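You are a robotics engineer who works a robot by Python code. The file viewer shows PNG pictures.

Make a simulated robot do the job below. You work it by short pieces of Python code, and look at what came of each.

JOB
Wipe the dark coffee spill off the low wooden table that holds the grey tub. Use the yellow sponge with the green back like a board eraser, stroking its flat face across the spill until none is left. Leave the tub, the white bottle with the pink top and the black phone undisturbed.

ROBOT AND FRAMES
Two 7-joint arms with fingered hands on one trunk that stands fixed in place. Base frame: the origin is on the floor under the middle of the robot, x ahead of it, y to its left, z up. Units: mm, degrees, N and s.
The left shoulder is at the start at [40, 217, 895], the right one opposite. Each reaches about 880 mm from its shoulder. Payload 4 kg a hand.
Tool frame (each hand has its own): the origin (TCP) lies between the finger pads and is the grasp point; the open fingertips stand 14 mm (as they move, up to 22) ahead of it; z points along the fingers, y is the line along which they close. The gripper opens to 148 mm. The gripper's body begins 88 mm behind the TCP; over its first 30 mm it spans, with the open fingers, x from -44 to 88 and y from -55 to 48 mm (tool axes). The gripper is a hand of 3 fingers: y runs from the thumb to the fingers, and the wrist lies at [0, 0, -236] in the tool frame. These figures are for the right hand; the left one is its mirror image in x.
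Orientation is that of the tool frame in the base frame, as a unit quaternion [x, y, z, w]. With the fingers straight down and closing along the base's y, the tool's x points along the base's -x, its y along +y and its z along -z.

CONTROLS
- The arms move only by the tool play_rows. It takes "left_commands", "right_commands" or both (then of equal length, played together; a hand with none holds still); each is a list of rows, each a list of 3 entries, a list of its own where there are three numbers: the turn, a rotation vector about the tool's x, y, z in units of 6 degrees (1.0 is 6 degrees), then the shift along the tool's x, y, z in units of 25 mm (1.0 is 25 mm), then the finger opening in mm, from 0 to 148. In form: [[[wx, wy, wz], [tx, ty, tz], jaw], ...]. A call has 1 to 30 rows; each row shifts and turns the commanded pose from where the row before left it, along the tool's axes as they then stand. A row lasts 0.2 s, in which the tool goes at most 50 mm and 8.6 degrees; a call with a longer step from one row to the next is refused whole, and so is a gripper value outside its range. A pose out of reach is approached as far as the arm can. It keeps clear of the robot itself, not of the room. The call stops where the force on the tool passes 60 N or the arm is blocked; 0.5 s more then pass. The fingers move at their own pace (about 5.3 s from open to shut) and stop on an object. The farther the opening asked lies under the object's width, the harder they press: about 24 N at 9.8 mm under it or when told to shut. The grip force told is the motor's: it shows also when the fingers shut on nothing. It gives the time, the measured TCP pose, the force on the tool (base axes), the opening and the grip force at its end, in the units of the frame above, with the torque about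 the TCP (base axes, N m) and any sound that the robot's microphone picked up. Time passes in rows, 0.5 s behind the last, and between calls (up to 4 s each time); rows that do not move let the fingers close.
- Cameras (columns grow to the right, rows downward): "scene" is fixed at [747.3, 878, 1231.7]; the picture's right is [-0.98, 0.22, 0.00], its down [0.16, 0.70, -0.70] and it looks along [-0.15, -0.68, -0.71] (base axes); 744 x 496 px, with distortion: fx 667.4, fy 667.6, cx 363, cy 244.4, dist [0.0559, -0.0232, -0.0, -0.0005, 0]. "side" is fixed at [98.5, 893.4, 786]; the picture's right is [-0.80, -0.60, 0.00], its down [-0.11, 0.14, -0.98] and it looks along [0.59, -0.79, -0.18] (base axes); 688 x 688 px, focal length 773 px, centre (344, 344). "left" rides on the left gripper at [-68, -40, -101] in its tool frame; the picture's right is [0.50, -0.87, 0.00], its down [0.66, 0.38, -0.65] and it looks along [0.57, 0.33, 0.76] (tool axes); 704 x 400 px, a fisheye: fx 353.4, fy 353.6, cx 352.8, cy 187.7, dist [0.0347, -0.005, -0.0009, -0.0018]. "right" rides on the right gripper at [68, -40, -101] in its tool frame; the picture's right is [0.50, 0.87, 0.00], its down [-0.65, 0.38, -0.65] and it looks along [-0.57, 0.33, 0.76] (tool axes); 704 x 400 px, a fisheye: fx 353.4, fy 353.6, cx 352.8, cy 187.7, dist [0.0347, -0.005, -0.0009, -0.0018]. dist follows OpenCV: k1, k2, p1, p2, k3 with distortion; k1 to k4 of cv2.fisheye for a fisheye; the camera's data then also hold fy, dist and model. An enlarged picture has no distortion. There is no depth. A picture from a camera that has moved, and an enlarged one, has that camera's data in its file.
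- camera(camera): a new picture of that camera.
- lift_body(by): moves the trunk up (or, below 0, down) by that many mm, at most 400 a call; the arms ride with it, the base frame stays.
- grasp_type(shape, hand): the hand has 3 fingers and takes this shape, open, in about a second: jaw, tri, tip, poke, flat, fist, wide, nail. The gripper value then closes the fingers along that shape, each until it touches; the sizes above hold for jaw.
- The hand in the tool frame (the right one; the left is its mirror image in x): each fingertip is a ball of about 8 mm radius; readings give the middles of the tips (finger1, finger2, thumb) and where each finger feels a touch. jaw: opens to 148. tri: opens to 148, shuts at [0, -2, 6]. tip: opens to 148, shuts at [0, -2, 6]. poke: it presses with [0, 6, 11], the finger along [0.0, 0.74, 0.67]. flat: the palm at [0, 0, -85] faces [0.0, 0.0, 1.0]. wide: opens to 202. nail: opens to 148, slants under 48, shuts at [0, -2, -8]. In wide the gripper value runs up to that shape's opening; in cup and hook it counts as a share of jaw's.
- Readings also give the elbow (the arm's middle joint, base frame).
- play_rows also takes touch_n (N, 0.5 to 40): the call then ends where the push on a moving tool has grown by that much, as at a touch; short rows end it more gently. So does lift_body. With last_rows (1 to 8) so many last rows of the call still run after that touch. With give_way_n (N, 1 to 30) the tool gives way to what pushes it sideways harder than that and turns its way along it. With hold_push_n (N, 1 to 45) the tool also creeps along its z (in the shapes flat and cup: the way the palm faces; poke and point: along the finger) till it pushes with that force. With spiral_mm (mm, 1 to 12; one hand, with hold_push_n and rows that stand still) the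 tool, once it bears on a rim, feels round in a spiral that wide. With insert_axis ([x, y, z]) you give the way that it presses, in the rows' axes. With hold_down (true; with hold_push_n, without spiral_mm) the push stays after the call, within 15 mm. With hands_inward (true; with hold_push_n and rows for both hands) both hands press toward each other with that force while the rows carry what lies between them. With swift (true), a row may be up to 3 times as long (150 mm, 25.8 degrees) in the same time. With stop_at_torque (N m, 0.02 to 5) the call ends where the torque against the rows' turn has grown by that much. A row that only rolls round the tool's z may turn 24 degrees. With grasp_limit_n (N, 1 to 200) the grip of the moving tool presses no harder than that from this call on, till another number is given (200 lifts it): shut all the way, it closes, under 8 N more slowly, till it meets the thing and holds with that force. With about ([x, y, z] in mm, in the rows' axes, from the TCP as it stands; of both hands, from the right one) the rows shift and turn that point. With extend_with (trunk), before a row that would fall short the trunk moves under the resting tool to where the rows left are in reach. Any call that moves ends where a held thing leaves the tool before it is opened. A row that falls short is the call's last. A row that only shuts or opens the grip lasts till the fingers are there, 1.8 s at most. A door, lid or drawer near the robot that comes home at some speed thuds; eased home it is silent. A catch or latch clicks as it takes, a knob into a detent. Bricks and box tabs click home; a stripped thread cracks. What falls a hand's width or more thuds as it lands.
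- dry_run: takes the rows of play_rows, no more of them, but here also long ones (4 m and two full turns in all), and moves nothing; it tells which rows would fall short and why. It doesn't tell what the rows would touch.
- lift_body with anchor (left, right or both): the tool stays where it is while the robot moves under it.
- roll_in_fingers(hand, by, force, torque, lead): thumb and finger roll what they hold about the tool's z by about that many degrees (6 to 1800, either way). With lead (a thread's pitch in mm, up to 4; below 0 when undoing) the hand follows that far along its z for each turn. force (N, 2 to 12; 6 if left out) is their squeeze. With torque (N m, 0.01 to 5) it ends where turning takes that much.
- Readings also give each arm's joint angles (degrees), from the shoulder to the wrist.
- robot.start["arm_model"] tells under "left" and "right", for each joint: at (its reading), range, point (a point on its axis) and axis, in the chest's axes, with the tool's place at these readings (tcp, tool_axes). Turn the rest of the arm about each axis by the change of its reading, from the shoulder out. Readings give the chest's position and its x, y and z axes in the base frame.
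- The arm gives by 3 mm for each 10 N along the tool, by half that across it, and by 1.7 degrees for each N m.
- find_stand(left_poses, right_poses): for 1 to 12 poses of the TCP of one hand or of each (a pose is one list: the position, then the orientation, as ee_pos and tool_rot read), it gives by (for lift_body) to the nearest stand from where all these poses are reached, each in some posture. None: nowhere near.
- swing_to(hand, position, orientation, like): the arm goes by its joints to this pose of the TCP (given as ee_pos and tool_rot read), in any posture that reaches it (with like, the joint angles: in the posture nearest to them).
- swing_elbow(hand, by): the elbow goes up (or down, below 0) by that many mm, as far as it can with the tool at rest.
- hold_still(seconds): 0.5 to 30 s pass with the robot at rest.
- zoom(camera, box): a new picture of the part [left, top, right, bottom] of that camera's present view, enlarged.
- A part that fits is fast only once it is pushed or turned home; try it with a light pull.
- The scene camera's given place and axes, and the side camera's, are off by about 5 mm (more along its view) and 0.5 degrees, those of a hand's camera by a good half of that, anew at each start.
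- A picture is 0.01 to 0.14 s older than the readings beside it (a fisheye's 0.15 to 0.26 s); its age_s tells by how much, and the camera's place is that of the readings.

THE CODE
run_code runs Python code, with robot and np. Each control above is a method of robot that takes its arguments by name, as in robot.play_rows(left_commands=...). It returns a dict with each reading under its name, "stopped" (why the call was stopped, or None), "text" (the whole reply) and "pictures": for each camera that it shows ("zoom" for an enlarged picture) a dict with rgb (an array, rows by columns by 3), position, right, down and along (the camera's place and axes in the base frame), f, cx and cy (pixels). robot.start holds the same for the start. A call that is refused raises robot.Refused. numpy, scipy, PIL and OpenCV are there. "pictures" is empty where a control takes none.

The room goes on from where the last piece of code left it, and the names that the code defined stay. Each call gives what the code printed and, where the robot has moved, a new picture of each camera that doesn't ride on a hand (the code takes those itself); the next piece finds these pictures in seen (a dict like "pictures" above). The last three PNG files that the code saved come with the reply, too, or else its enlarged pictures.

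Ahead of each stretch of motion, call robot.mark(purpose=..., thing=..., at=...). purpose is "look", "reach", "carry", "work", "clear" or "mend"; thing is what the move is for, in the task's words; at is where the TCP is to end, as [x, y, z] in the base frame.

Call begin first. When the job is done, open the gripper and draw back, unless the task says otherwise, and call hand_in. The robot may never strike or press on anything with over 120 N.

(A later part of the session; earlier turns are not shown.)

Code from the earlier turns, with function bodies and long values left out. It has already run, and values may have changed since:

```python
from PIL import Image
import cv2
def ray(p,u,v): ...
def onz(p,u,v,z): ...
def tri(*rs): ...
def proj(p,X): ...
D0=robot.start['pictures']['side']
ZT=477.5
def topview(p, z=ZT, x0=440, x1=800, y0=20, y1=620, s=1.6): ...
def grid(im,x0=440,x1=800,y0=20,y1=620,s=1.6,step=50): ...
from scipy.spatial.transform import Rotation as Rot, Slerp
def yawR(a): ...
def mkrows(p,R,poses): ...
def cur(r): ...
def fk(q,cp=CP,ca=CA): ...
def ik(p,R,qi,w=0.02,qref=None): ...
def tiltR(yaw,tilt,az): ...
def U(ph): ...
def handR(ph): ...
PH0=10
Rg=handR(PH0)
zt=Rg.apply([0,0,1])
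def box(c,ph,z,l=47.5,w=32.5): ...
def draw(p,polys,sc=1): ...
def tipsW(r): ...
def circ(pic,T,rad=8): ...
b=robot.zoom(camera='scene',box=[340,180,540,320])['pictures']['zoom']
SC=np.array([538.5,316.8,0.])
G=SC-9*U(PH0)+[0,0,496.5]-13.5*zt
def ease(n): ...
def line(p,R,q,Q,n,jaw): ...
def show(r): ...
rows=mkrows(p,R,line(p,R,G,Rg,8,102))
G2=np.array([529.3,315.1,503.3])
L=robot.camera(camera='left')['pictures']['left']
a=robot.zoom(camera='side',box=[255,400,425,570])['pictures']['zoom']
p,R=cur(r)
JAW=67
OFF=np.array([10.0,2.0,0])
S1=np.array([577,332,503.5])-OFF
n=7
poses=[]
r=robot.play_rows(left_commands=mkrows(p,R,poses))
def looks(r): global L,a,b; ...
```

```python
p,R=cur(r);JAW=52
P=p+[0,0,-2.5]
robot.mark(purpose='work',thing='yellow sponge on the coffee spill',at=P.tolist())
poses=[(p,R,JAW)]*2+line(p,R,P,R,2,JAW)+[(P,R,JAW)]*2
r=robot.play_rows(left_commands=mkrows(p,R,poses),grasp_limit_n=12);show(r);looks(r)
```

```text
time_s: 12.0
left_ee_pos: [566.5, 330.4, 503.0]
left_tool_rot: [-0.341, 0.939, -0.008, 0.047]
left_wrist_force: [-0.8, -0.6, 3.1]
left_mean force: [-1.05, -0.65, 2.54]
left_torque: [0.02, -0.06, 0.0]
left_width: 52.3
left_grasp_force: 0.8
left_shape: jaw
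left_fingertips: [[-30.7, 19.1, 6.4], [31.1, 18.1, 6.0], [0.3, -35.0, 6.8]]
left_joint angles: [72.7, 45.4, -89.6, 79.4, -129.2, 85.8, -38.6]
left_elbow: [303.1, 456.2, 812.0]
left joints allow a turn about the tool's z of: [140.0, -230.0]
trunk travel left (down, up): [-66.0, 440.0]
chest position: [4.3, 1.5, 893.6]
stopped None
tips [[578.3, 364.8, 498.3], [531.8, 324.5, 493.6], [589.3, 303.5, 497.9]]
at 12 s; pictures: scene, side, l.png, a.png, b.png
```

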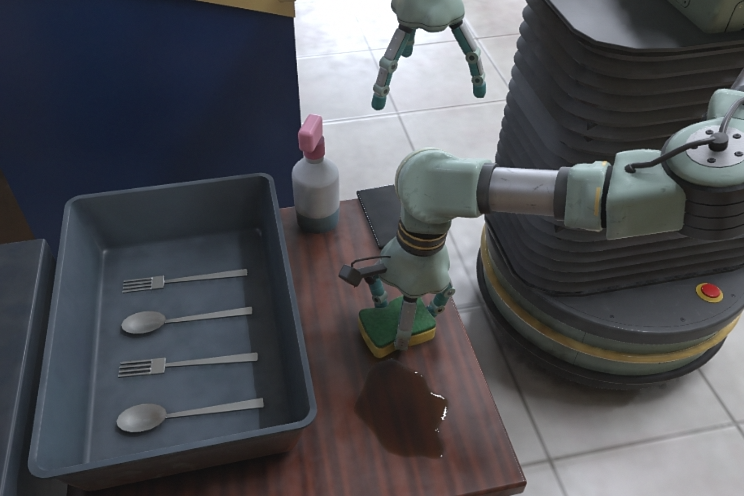

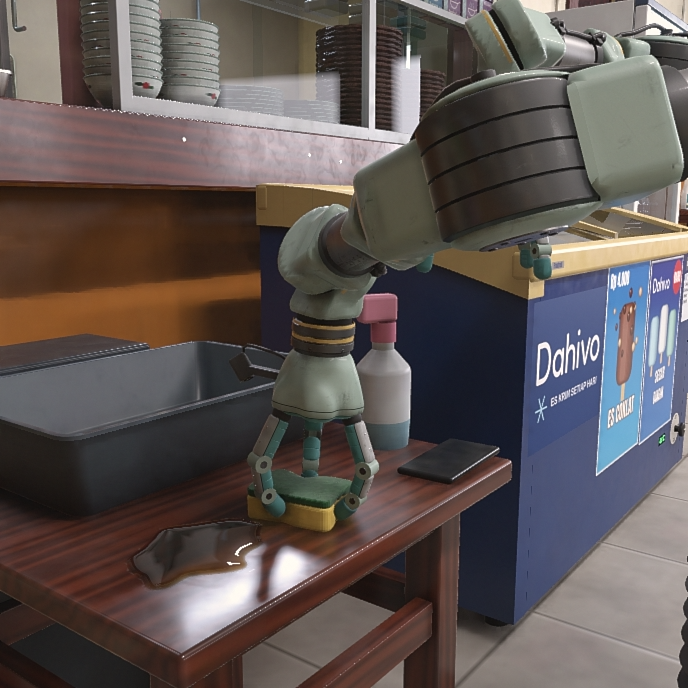

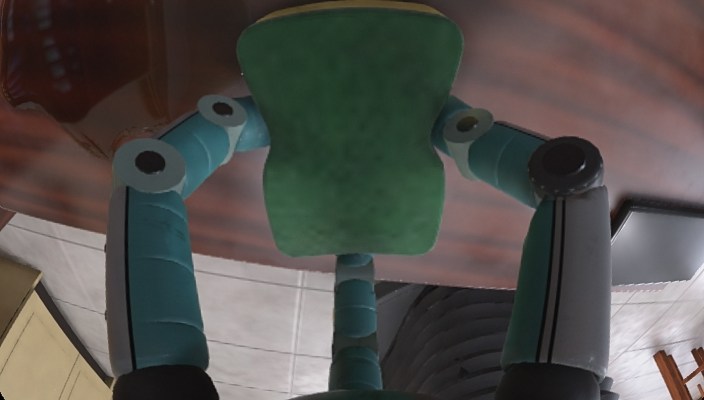

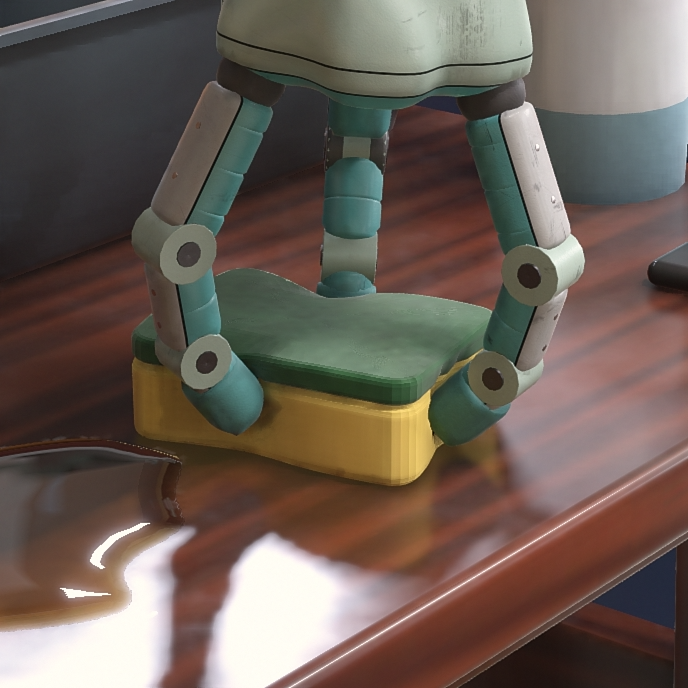

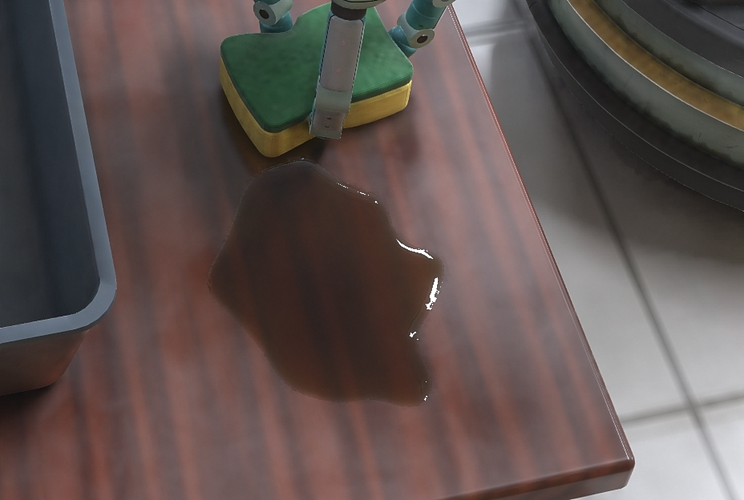

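```python
from scipy.interpolate import CubicSpline, PchipInterpolator
def stroke(p,R,pts,step=12,Rend=None,ramp=2):
    W=np.array([p[:2]]+[np.array(c,float)-OFF[:2] for c in pts])
    d=np.r_[0,np.cumsum(np.linalg.norm(np.diff(W,axis=0),axis=1))]
    f=PchipInterpolator(d,W) if len(W)>2 else (lambda s:W[0]+np.outer(s/d[-1],W[1]-W[0]))
    s=np.linspace(0,d[-1],600);Q=f(s);l=np.r_[0,np.cumsum(np.linalg.norm(np.diff(Q,axis=0),axis=1))]
    n=int(np.ceil(l[-1]/step))+ramp
    v=np.minimum(1,np.minimum(np.arange(1,n+1),np.arange(n,0,-1))/(ramp+1));c=np.cumsum(v)/v.sum()
    Rend=R if Rend is None else Rend
    sl=Slerp([0,1],Rot.concatenate([R,Rend]))
    return [(np.r_[np.interp(e*l[-1],l,Q[:,0]),np.interp(e*l[-1],l,Q[:,1]),p[2]],sl(min(e,1)),JAW) for e in c]
p,R=cur(r)
poses=stroke(p,R,[(574,440),(574,490)])
rows=mkrows(p,R,poses);print(len(rows),robot.dry_run(left_commands=rows)['text'])
robot.mark(purpose='work',thing='coffee spill',at=poses[-1][0].tolist())
r=robot.play_rows(left_commands=rows,hold_push_n=4);show(r);looks(r)
```

```text
16 every row is in reach
left fingertips at the last pose, as now bent (base frame): [[577.0, 523.0, 497.0], [530.0, 483.0, 492.0], [588.0, 462.0, 496.0]]
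time_s: 15.9
left_ee_pos: [565.6, 485.0, 500.1]
left_tool_rot: [-0.34, 0.939, -0.009, 0.047]
left_wrist_force: [0.0, -3.2, 4.3]
left_torque: [-0.04, -0.04, -0.03]
left_width: 50.7
left_grasp_force: 3.1
left_shape: jaw
left_fingertips: [[-29.7, 16.8, 6.1], [29.5, 15.7, 6.4], [0.1, -33.2, 6.7]]
left_joint angles: [71.6, 52.9, -87.8, 60.8, -118.6, 80.8, -64.3]
left_elbow: [269.4, 492.1, 818.5]
left joints allow a turn about the tool's z of: [110.0, -250.0]
trunk travel left (down, up): [-66.0, 440.0]
chest position: [4.2, 1.6, 893.6]
stopped None
tips [[578.2, 517.0, 495.6], [533.6, 478.3, 490.5], [587.3, 459.5, 495.0]]
at 16 s; pictures: scene, side, l.png, a.png, b.png
```

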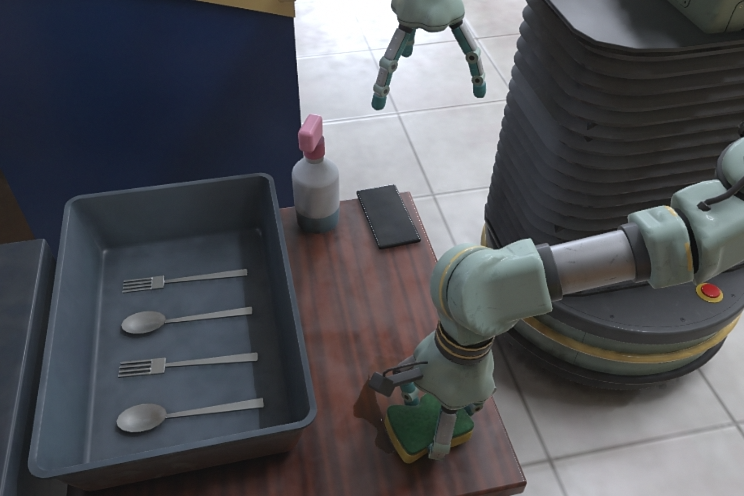

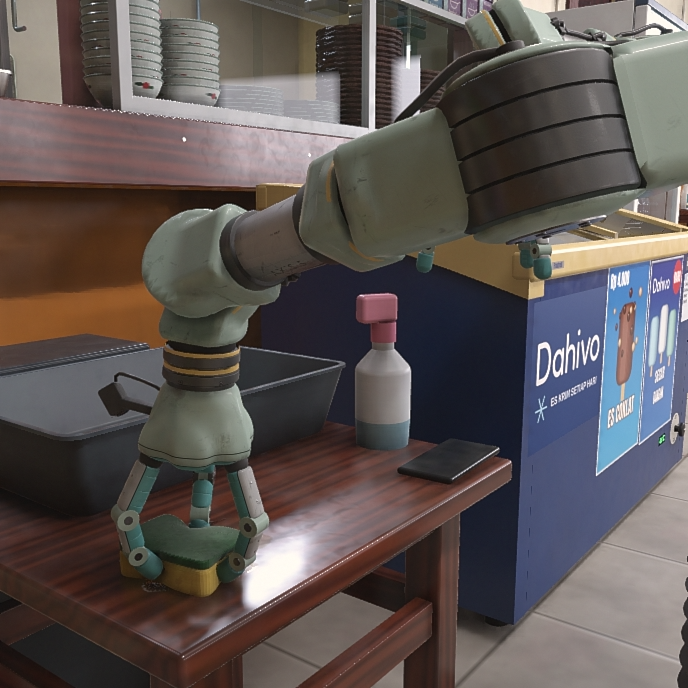

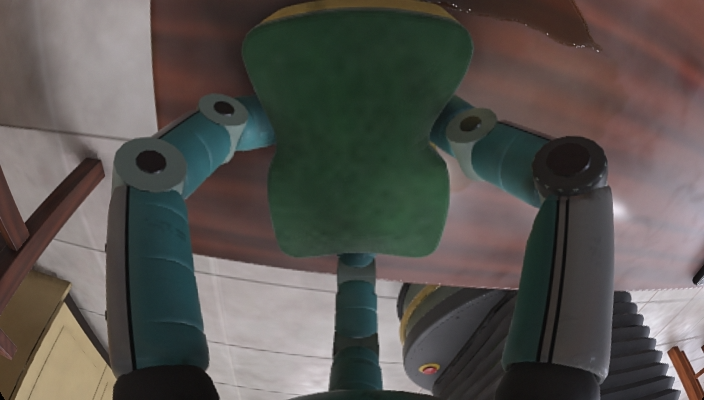

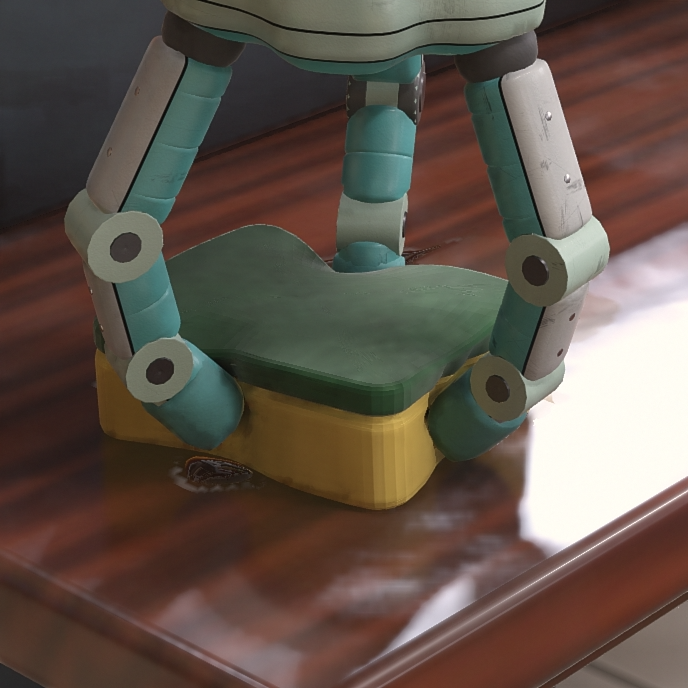

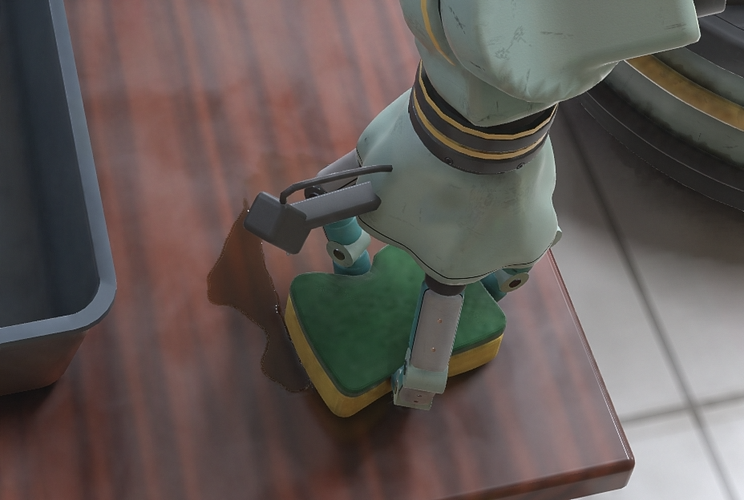

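```python
V=dict(x0=490,x1=710,y0=340,y1=580,s=3.2)
def tv(p,name):
    Image.fromarray(grid(topview(p,ZT+0.5,**V),**V,step=50)).save(name)
tv(b,'tb.png');tv(L,'tl.png')
c=robot.zoom(camera='left',box=[410,0,690,260])['pictures']['zoom'];Image.fromarray(c['rgb']).save('c.png')
print(onz(L,459,185,478),onz(L,600,50,478))
```

```text
[550.5 433.2 478. ] [628.6 390.9 478. ]
at 16 s; pictures: tb.png, tl.png, c.png
```

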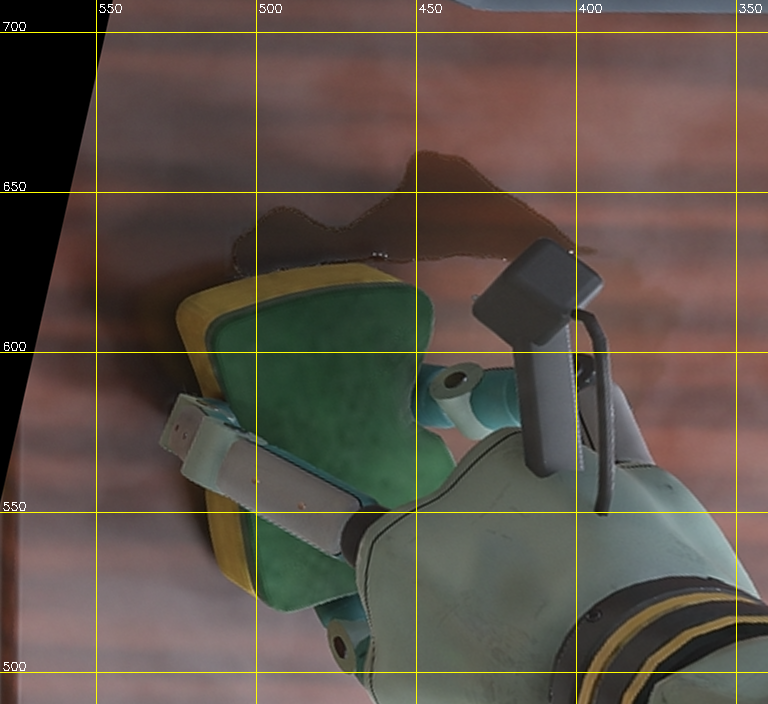

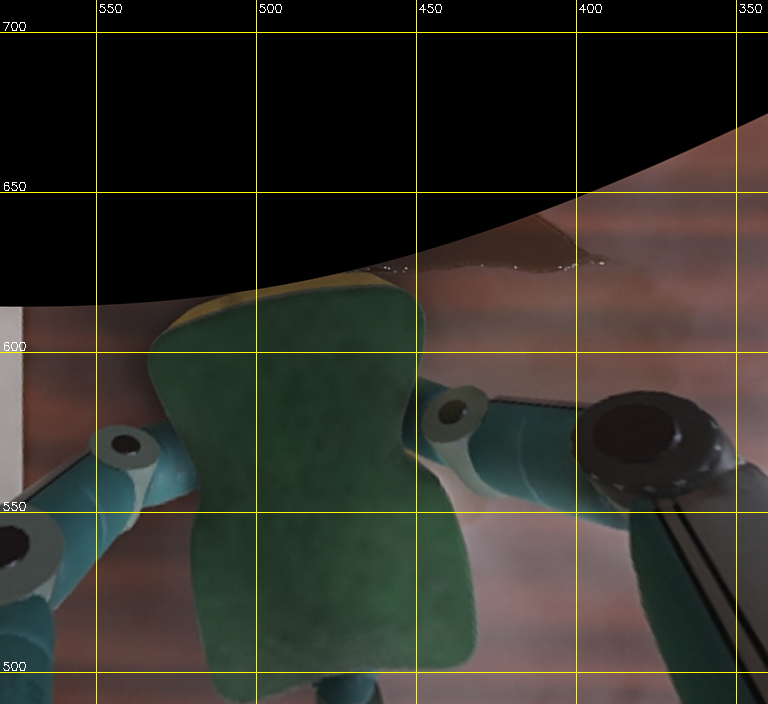

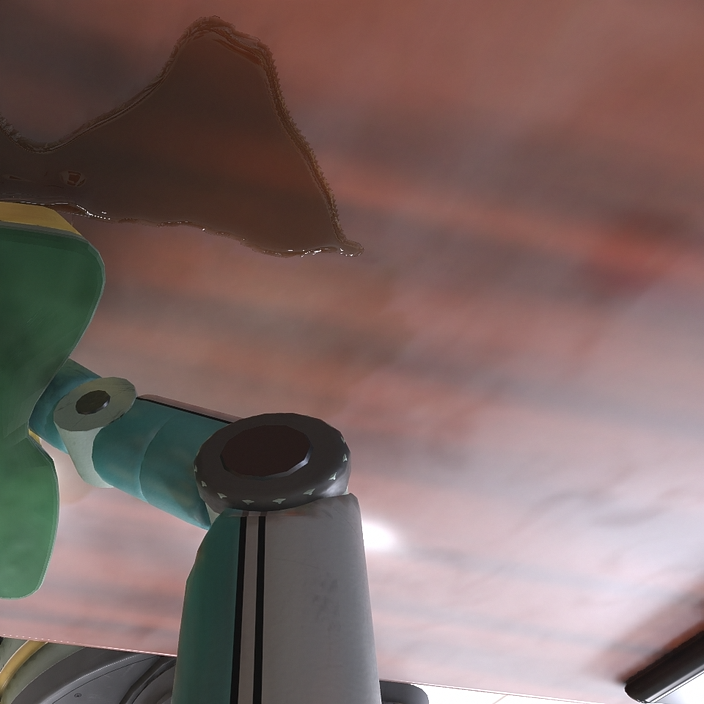

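```python
p,R=cur(r)
poses=stroke(p,R,[(576,520),(584,538),(602,538),(614,505),(626,450),(622,390),(612,335)],step=12,Rend=handR(10))
rows=mkrows(p,R,poses);d=robot.dry_run(left_commands=rows);print(len(rows),d['text'])
if d['text'].startswith('every row'):
    robot.mark(purpose='work',thing='coffee spill',at=poses[-1][0].tolist())
    r=robot.play_rows(left_commands=rows,hold_push_n=4.5);show(r);looks(r)
    a=robot.zoom(camera='side',box=[90,430,340,640])['pictures']['zoom'];Image.fromarray(a['rgb']).save('a.png')
```

```text
26 every row is in reach
left fingertips at the last pose, as now bent (base frame): [[613.0, 368.0, 495.0], [569.0, 330.0, 491.0], [624.0, 311.0, 495.0]]
time_s: 21.7
left_ee_pos: [603.1, 338.7, 498.2]
left_tool_rot: [-0.343, 0.938, -0.006, 0.044]
left_wrist_force: [0.3, 2.8, 3.5]
left_torque: [0.1, -0.05, 0.02]
left_width: 52.6
left_grasp_force: 1.6
left_shape: jaw
left_fingertips: [[-33.0, 20.2, 7.3], [29.8, 17.7, 6.1], [0.1, -33.2, 6.7]]
left_joint angles: [74.5, 40.0, -91.5, 66.2, -124.3, 84.0, -45.8]
left_elbow: [328.2, 429.9, 812.8]
left joints allow a turn about the tool's z of: [130.0, -240.0]
trunk travel left (down, up): [-66.0, 440.0]
chest position: [4.3, 1.6, 893.6]
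stopped None
tips [[615.8, 375.5, 492.7], [569.6, 333.1, 489.1], [625.0, 313.4, 492.9]]
at 22 s; pictures: scene, side, l.png, b.png, a.png
```

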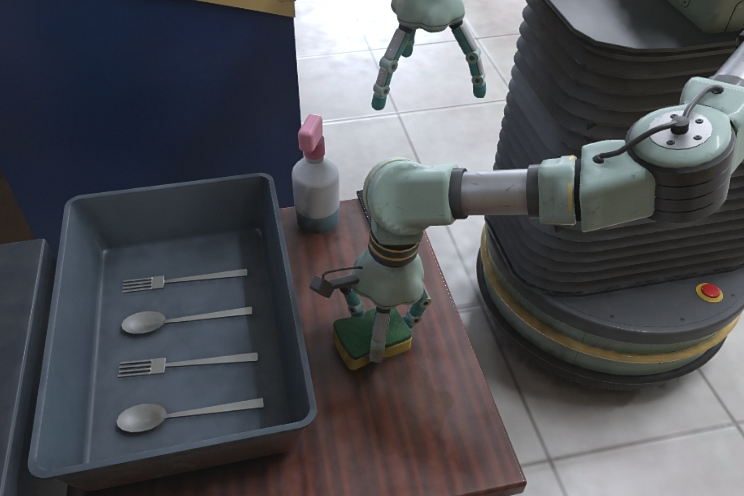

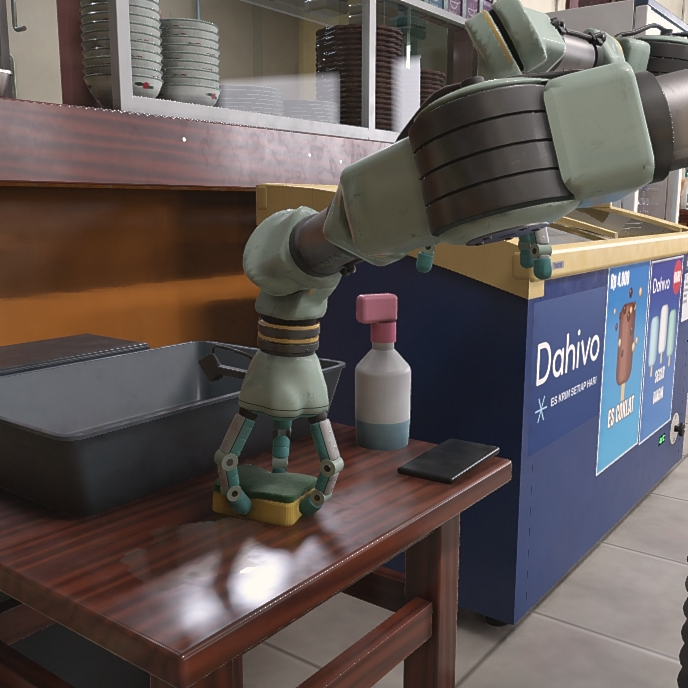

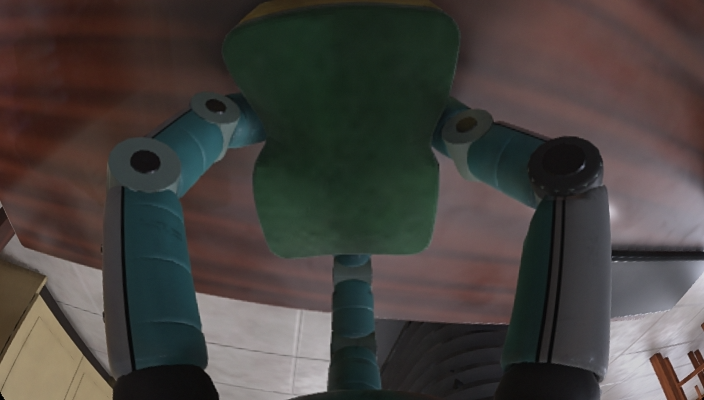

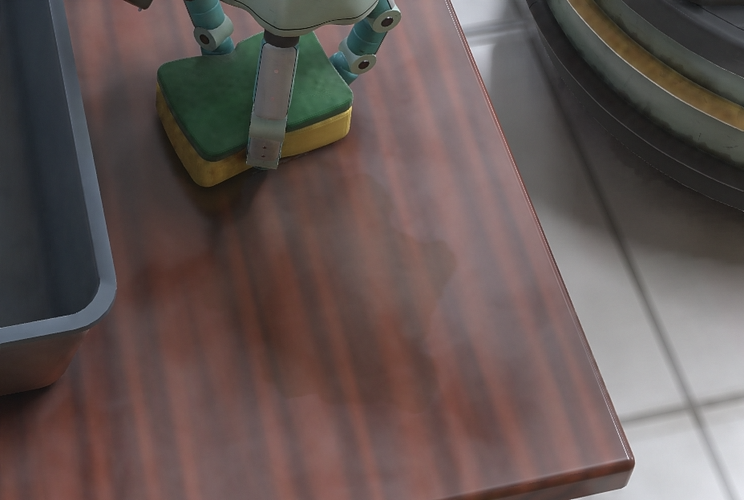

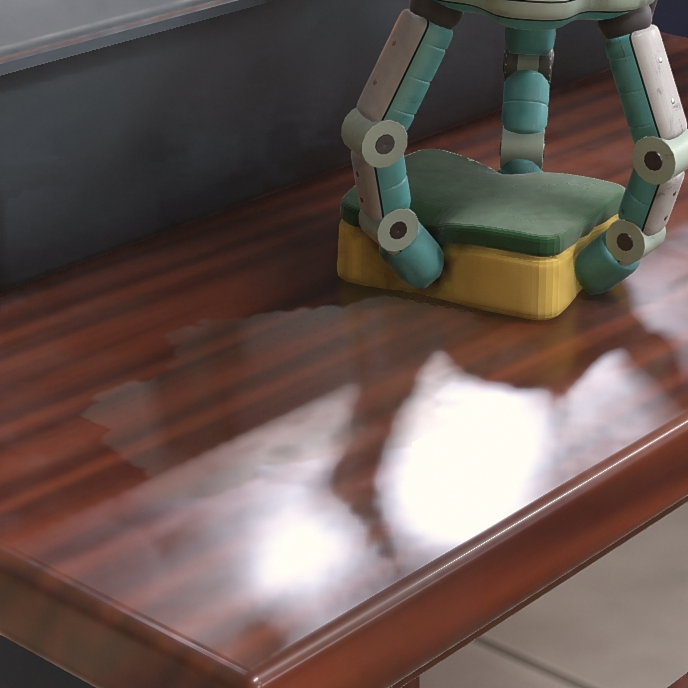

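```python
def film(tag):
    s=robot.zoom(camera='scene',box=[330,345,500,480])['pictures']['zoom']
    d=robot.zoom(camera='side',box=[100,470,290,630])['pictures']['zoom']
    FILM[tag]=(s,d)
    def enh(im):
        f=cv2.GaussianBlur(im.astype(float),(0,0),1.2);m=np.median(f.reshape(-1,3),0)
        return np.clip((f-m)*3+[135,115,110],0,255).astype(np.uint8)
    Image.fromarray(np.vstack([s['rgb'],enh(s['rgb'])])).save('fs.png')
    Image.fromarray(np.hstack([grid(enh(topview(s,ZT,**V)),**V),grid(topview(d,ZT,**V),**V)])).save('ft.png')
FILM={};film(1)
c=robot.zoom(camera='side',box=[205,440,345,550])['pictures']['zoom'];Image.fromarray(c['rgb']).save('c.png')
```

```text
at 22 s; pictures: fs.png, ft.png, c.png
```

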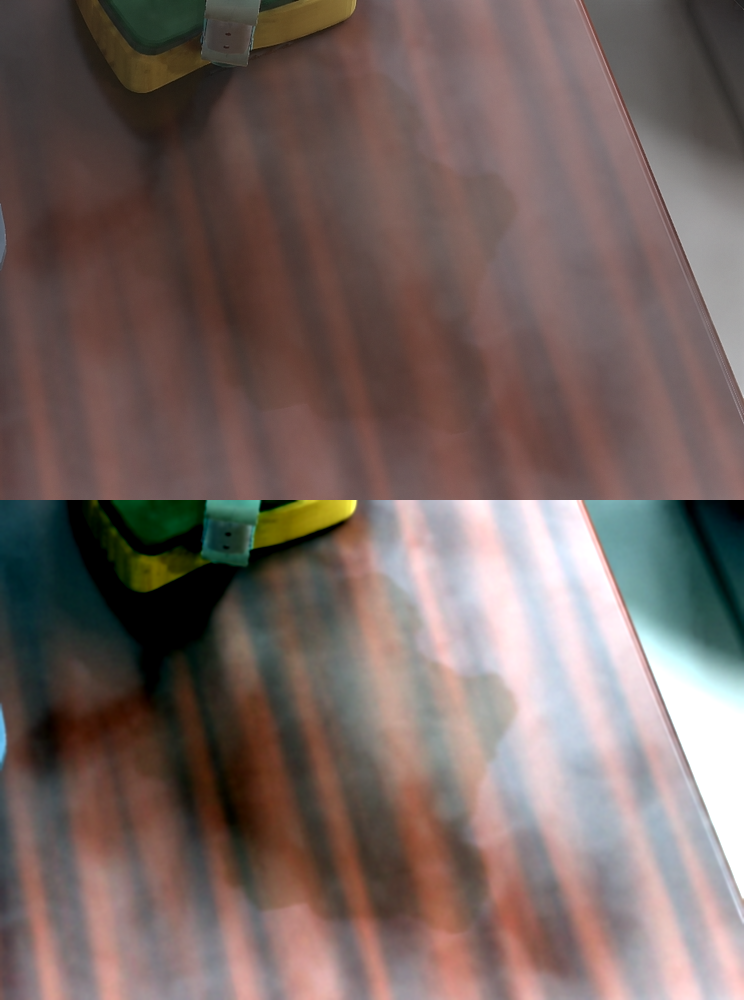

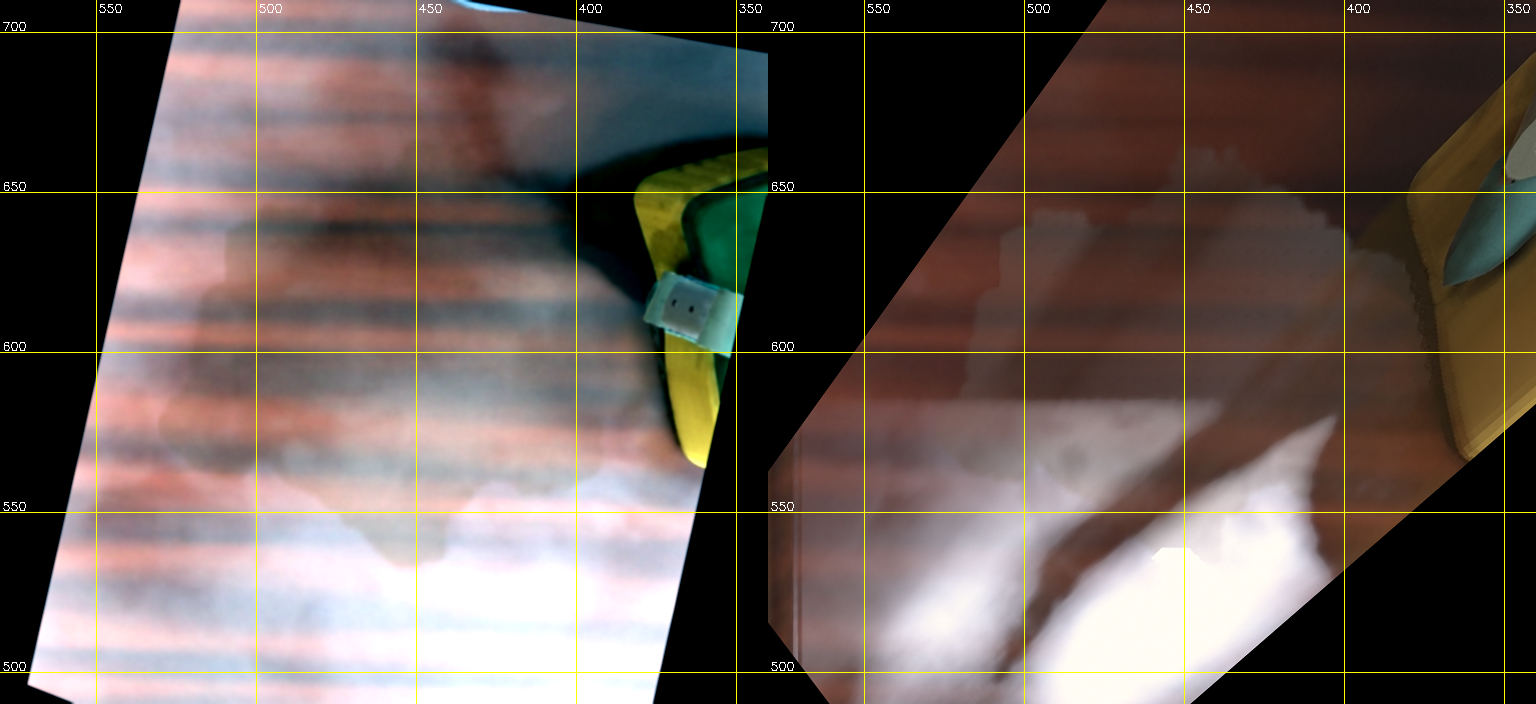

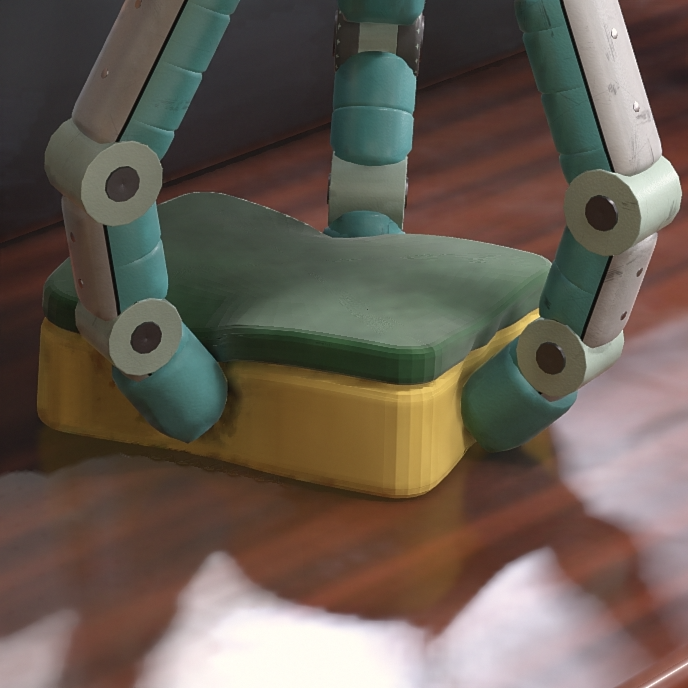

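```python
p,R=cur(r);JAW=48
poses=stroke(p,R,[(622,390),(626,450),(615,505),(600,540),(578,538),(568,490),(566,440),(574,380),(578,325)],step=16.5,Rend=handR(10))
rows=mkrows(p,R,poses);d=robot.dry_run(left_commands=rows);print(len(rows),d['text'])
if d['text'].startswith('every row'):
    robot.mark(purpose='work',thing='coffee spill',at=poses[-1][0].tolist())
    r=robot.play_rows(left_commands=rows,hold_push_n=4.5);show(r);film(2)
    c=robot.zoom(camera='side',box=[240,440,380,550])['pictures']['zoom'];Image.fromarray(c['rgb']).save('c.png')
```

```text
29 every row is in reach
left fingertips at the last pose, as now bent (base frame): [[579.0, 358.0, 492.0], [532.0, 316.0, 489.0], [589.0, 295.0, 493.0]]
time_s: 28.2
left_ee_pos: [566.1, 322.8, 499.8]
left_tool_rot: [-0.343, 0.938, -0.007, 0.04]
left_wrist_force: [0.1, 2.8, 5.0]
left_torque: [0.08, -0.02, 0.01]
left_width: 47.1
left_grasp_force: 0.5
left_shape: jaw
left_fingertips: [[-31.3, 18.8, 7.0], [29.5, 17.6, 5.9], [-0.3, -31.5, 6.8]]
left_joint angles: [73.8, 44.3, -91.9, 78.7, -127.4, 84.8, -37.5]
left_elbow: [310.3, 449.7, 814.1]
left joints allow a turn about the tool's z of: [140.0, -230.0]
trunk travel left (down, up): [-66.0, 440.0]
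chest position: [4.1, 1.7, 893.6]
stopped None
tips [[578.4, 357.4, 494.3], [532.8, 317.3, 491.1], [587.1, 299.0, 494.3]]
at 28 s; pictures: scene, side, fs.png, ft.png, c.png
```

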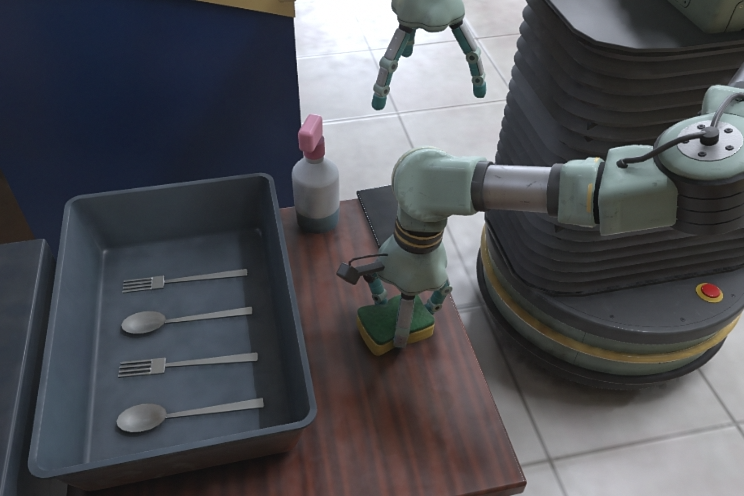

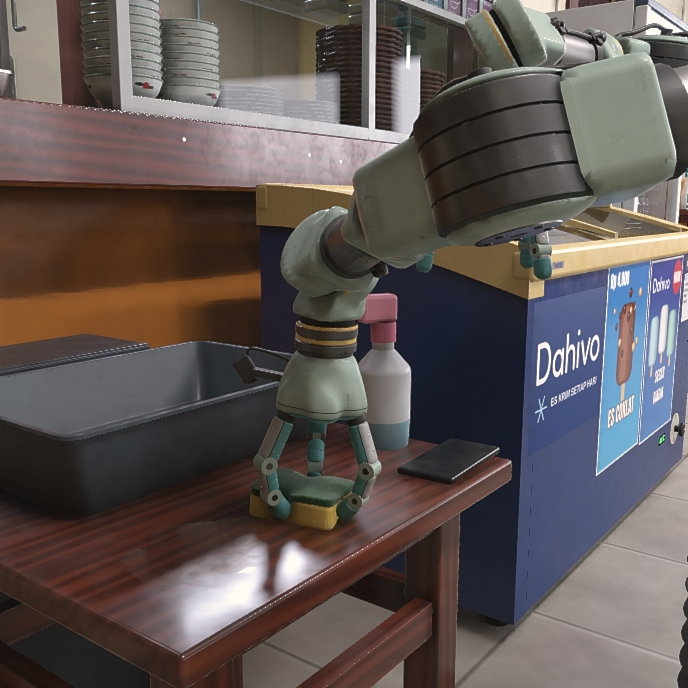

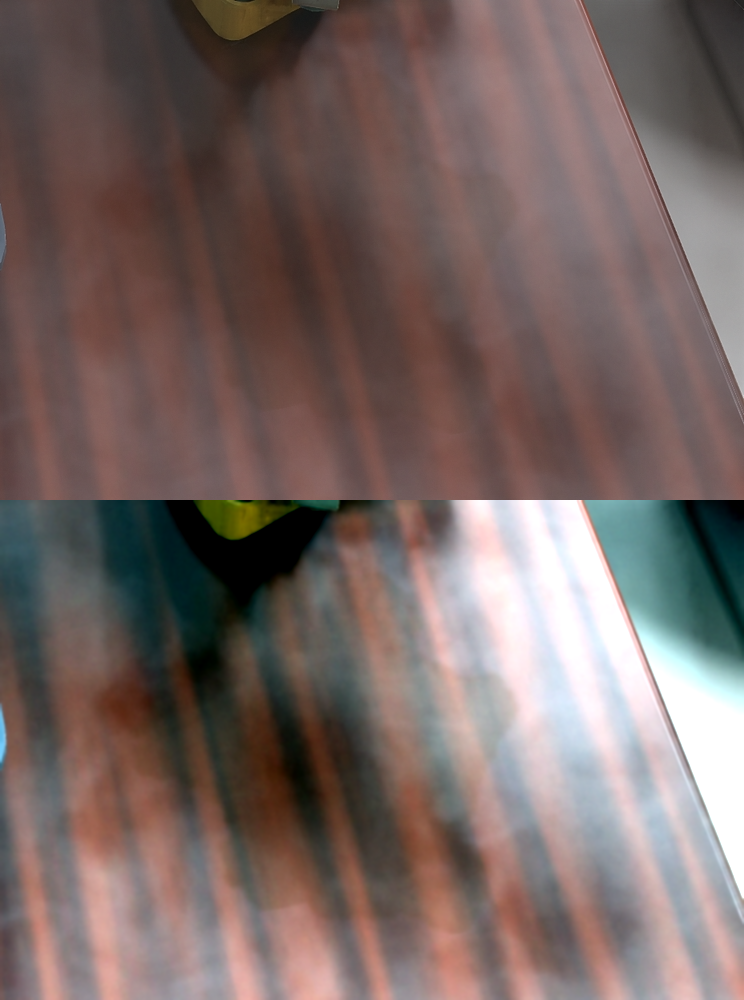

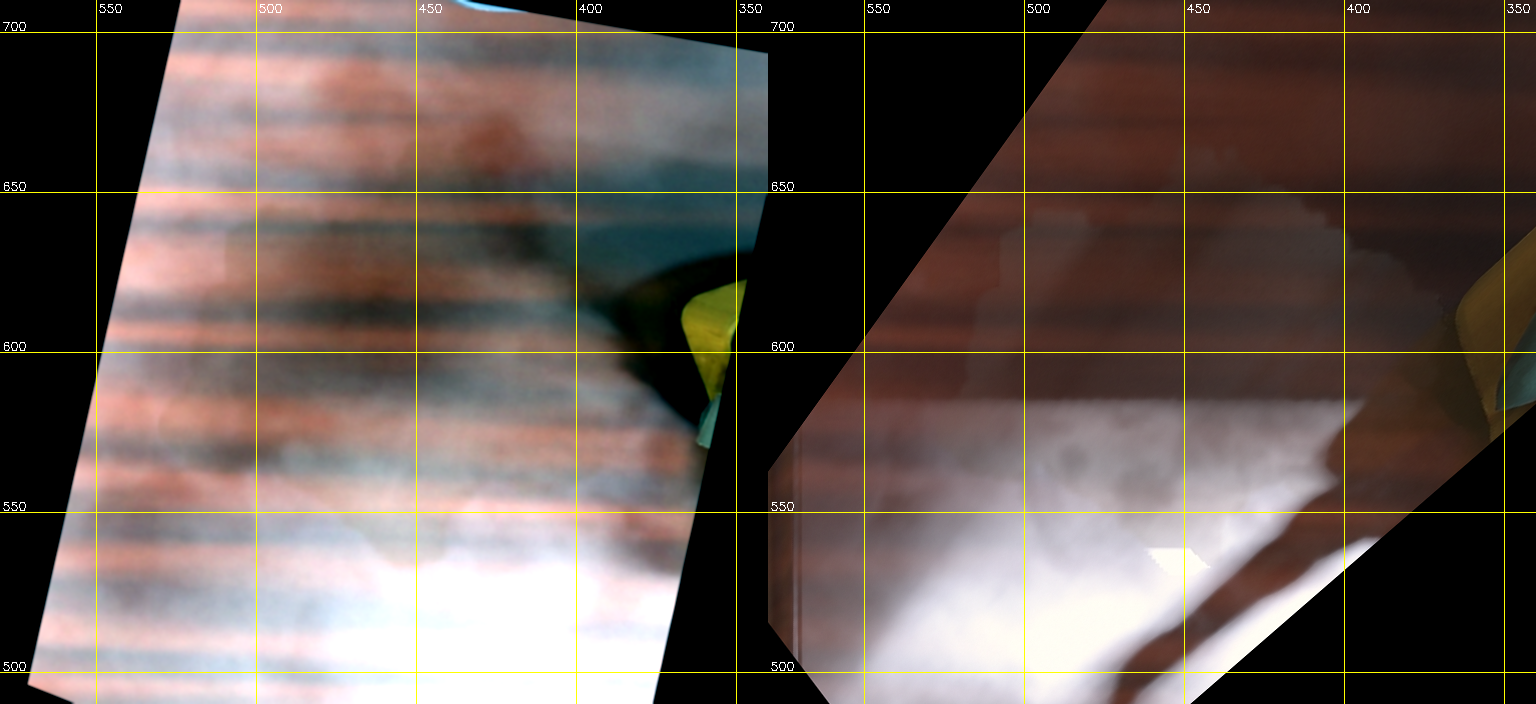

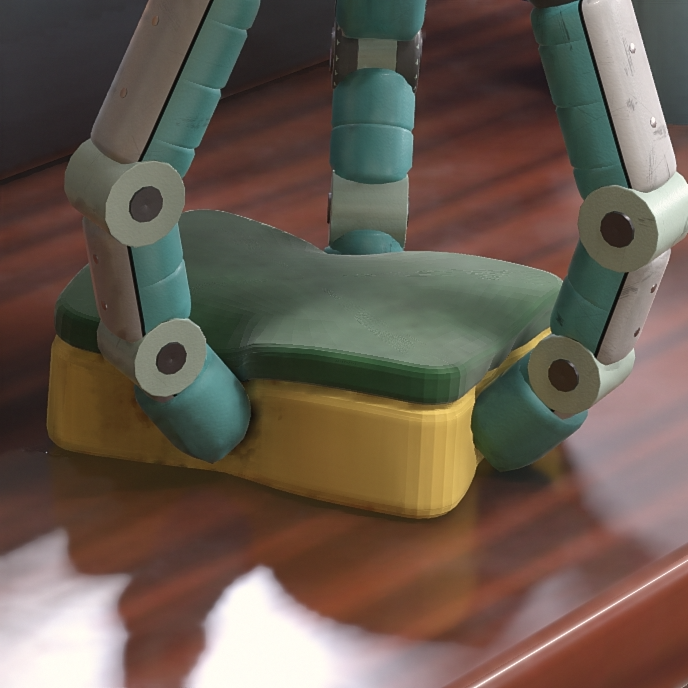

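```python
def samp(p,x,y,h=2.0):
    P=np.array([[x+i,y+j,ZT] for i in np.linspace(-h,h,7) for j in np.linspace(-h,h,7)])
    uv=proj(p,P).astype(np.float32);return cv2.remap(p['rgb'],uv[None,:,0],uv[None,:,1],cv2.INTER_LINEAR)[0].mean(0)
def contrast(tag):
    s,d=FILM[tag]
    print(tag,'scene',[ (samp(s,*i)-samp(s,*o)).round(1).tolist() for i,o in [((541,447),(541,435)),((630,504),(630,515)),((578,524),(578,536))]],
      'side',[(samp(d,*i)-samp(d,*o)).round(1).tolist() for i,o in [((631,502),(631,513)),((605,510),(605,522))]])
r=robot.hold_still(seconds=3);print(r['time_s']);film(3)
for t in (1,2,3):contrast(t)
c=robot.zoom(camera='left',box=[60,0,320,200])['pictures']['zoom'];Image.fromarray(np.clip(c['rgb']*1.8,0,255).astype(np.uint8)).save('c.png')
```

```text
31.2
1 scene [[-5.7, -6.2, -11.2], [-16.0, -12.8, -16.8], [-4.7, -3.5, -6.1]] side [[1.3, 14.4, 16.9], [-0.2, 12.6, 15.1]]
2 scene [[-2.3, -2.3, -5.8], [-13.0, -10.0, -12.9], [-1.2, -0.1, -1.4]] side [[-0.5, 9.3, 11.1], [-2.1, 6.9, 8.8]]
3 scene [[-1.9, -1.8, -4.0], [-12.4, -9.1, -11.9], [0.0, 1.4, 0.1]] side [[-1.4, 7.2, 8.9], [-2.8, 4.9, 6.4]]
at 31 s; pictures: scene, side, fs.png, ft.png, c.png
```

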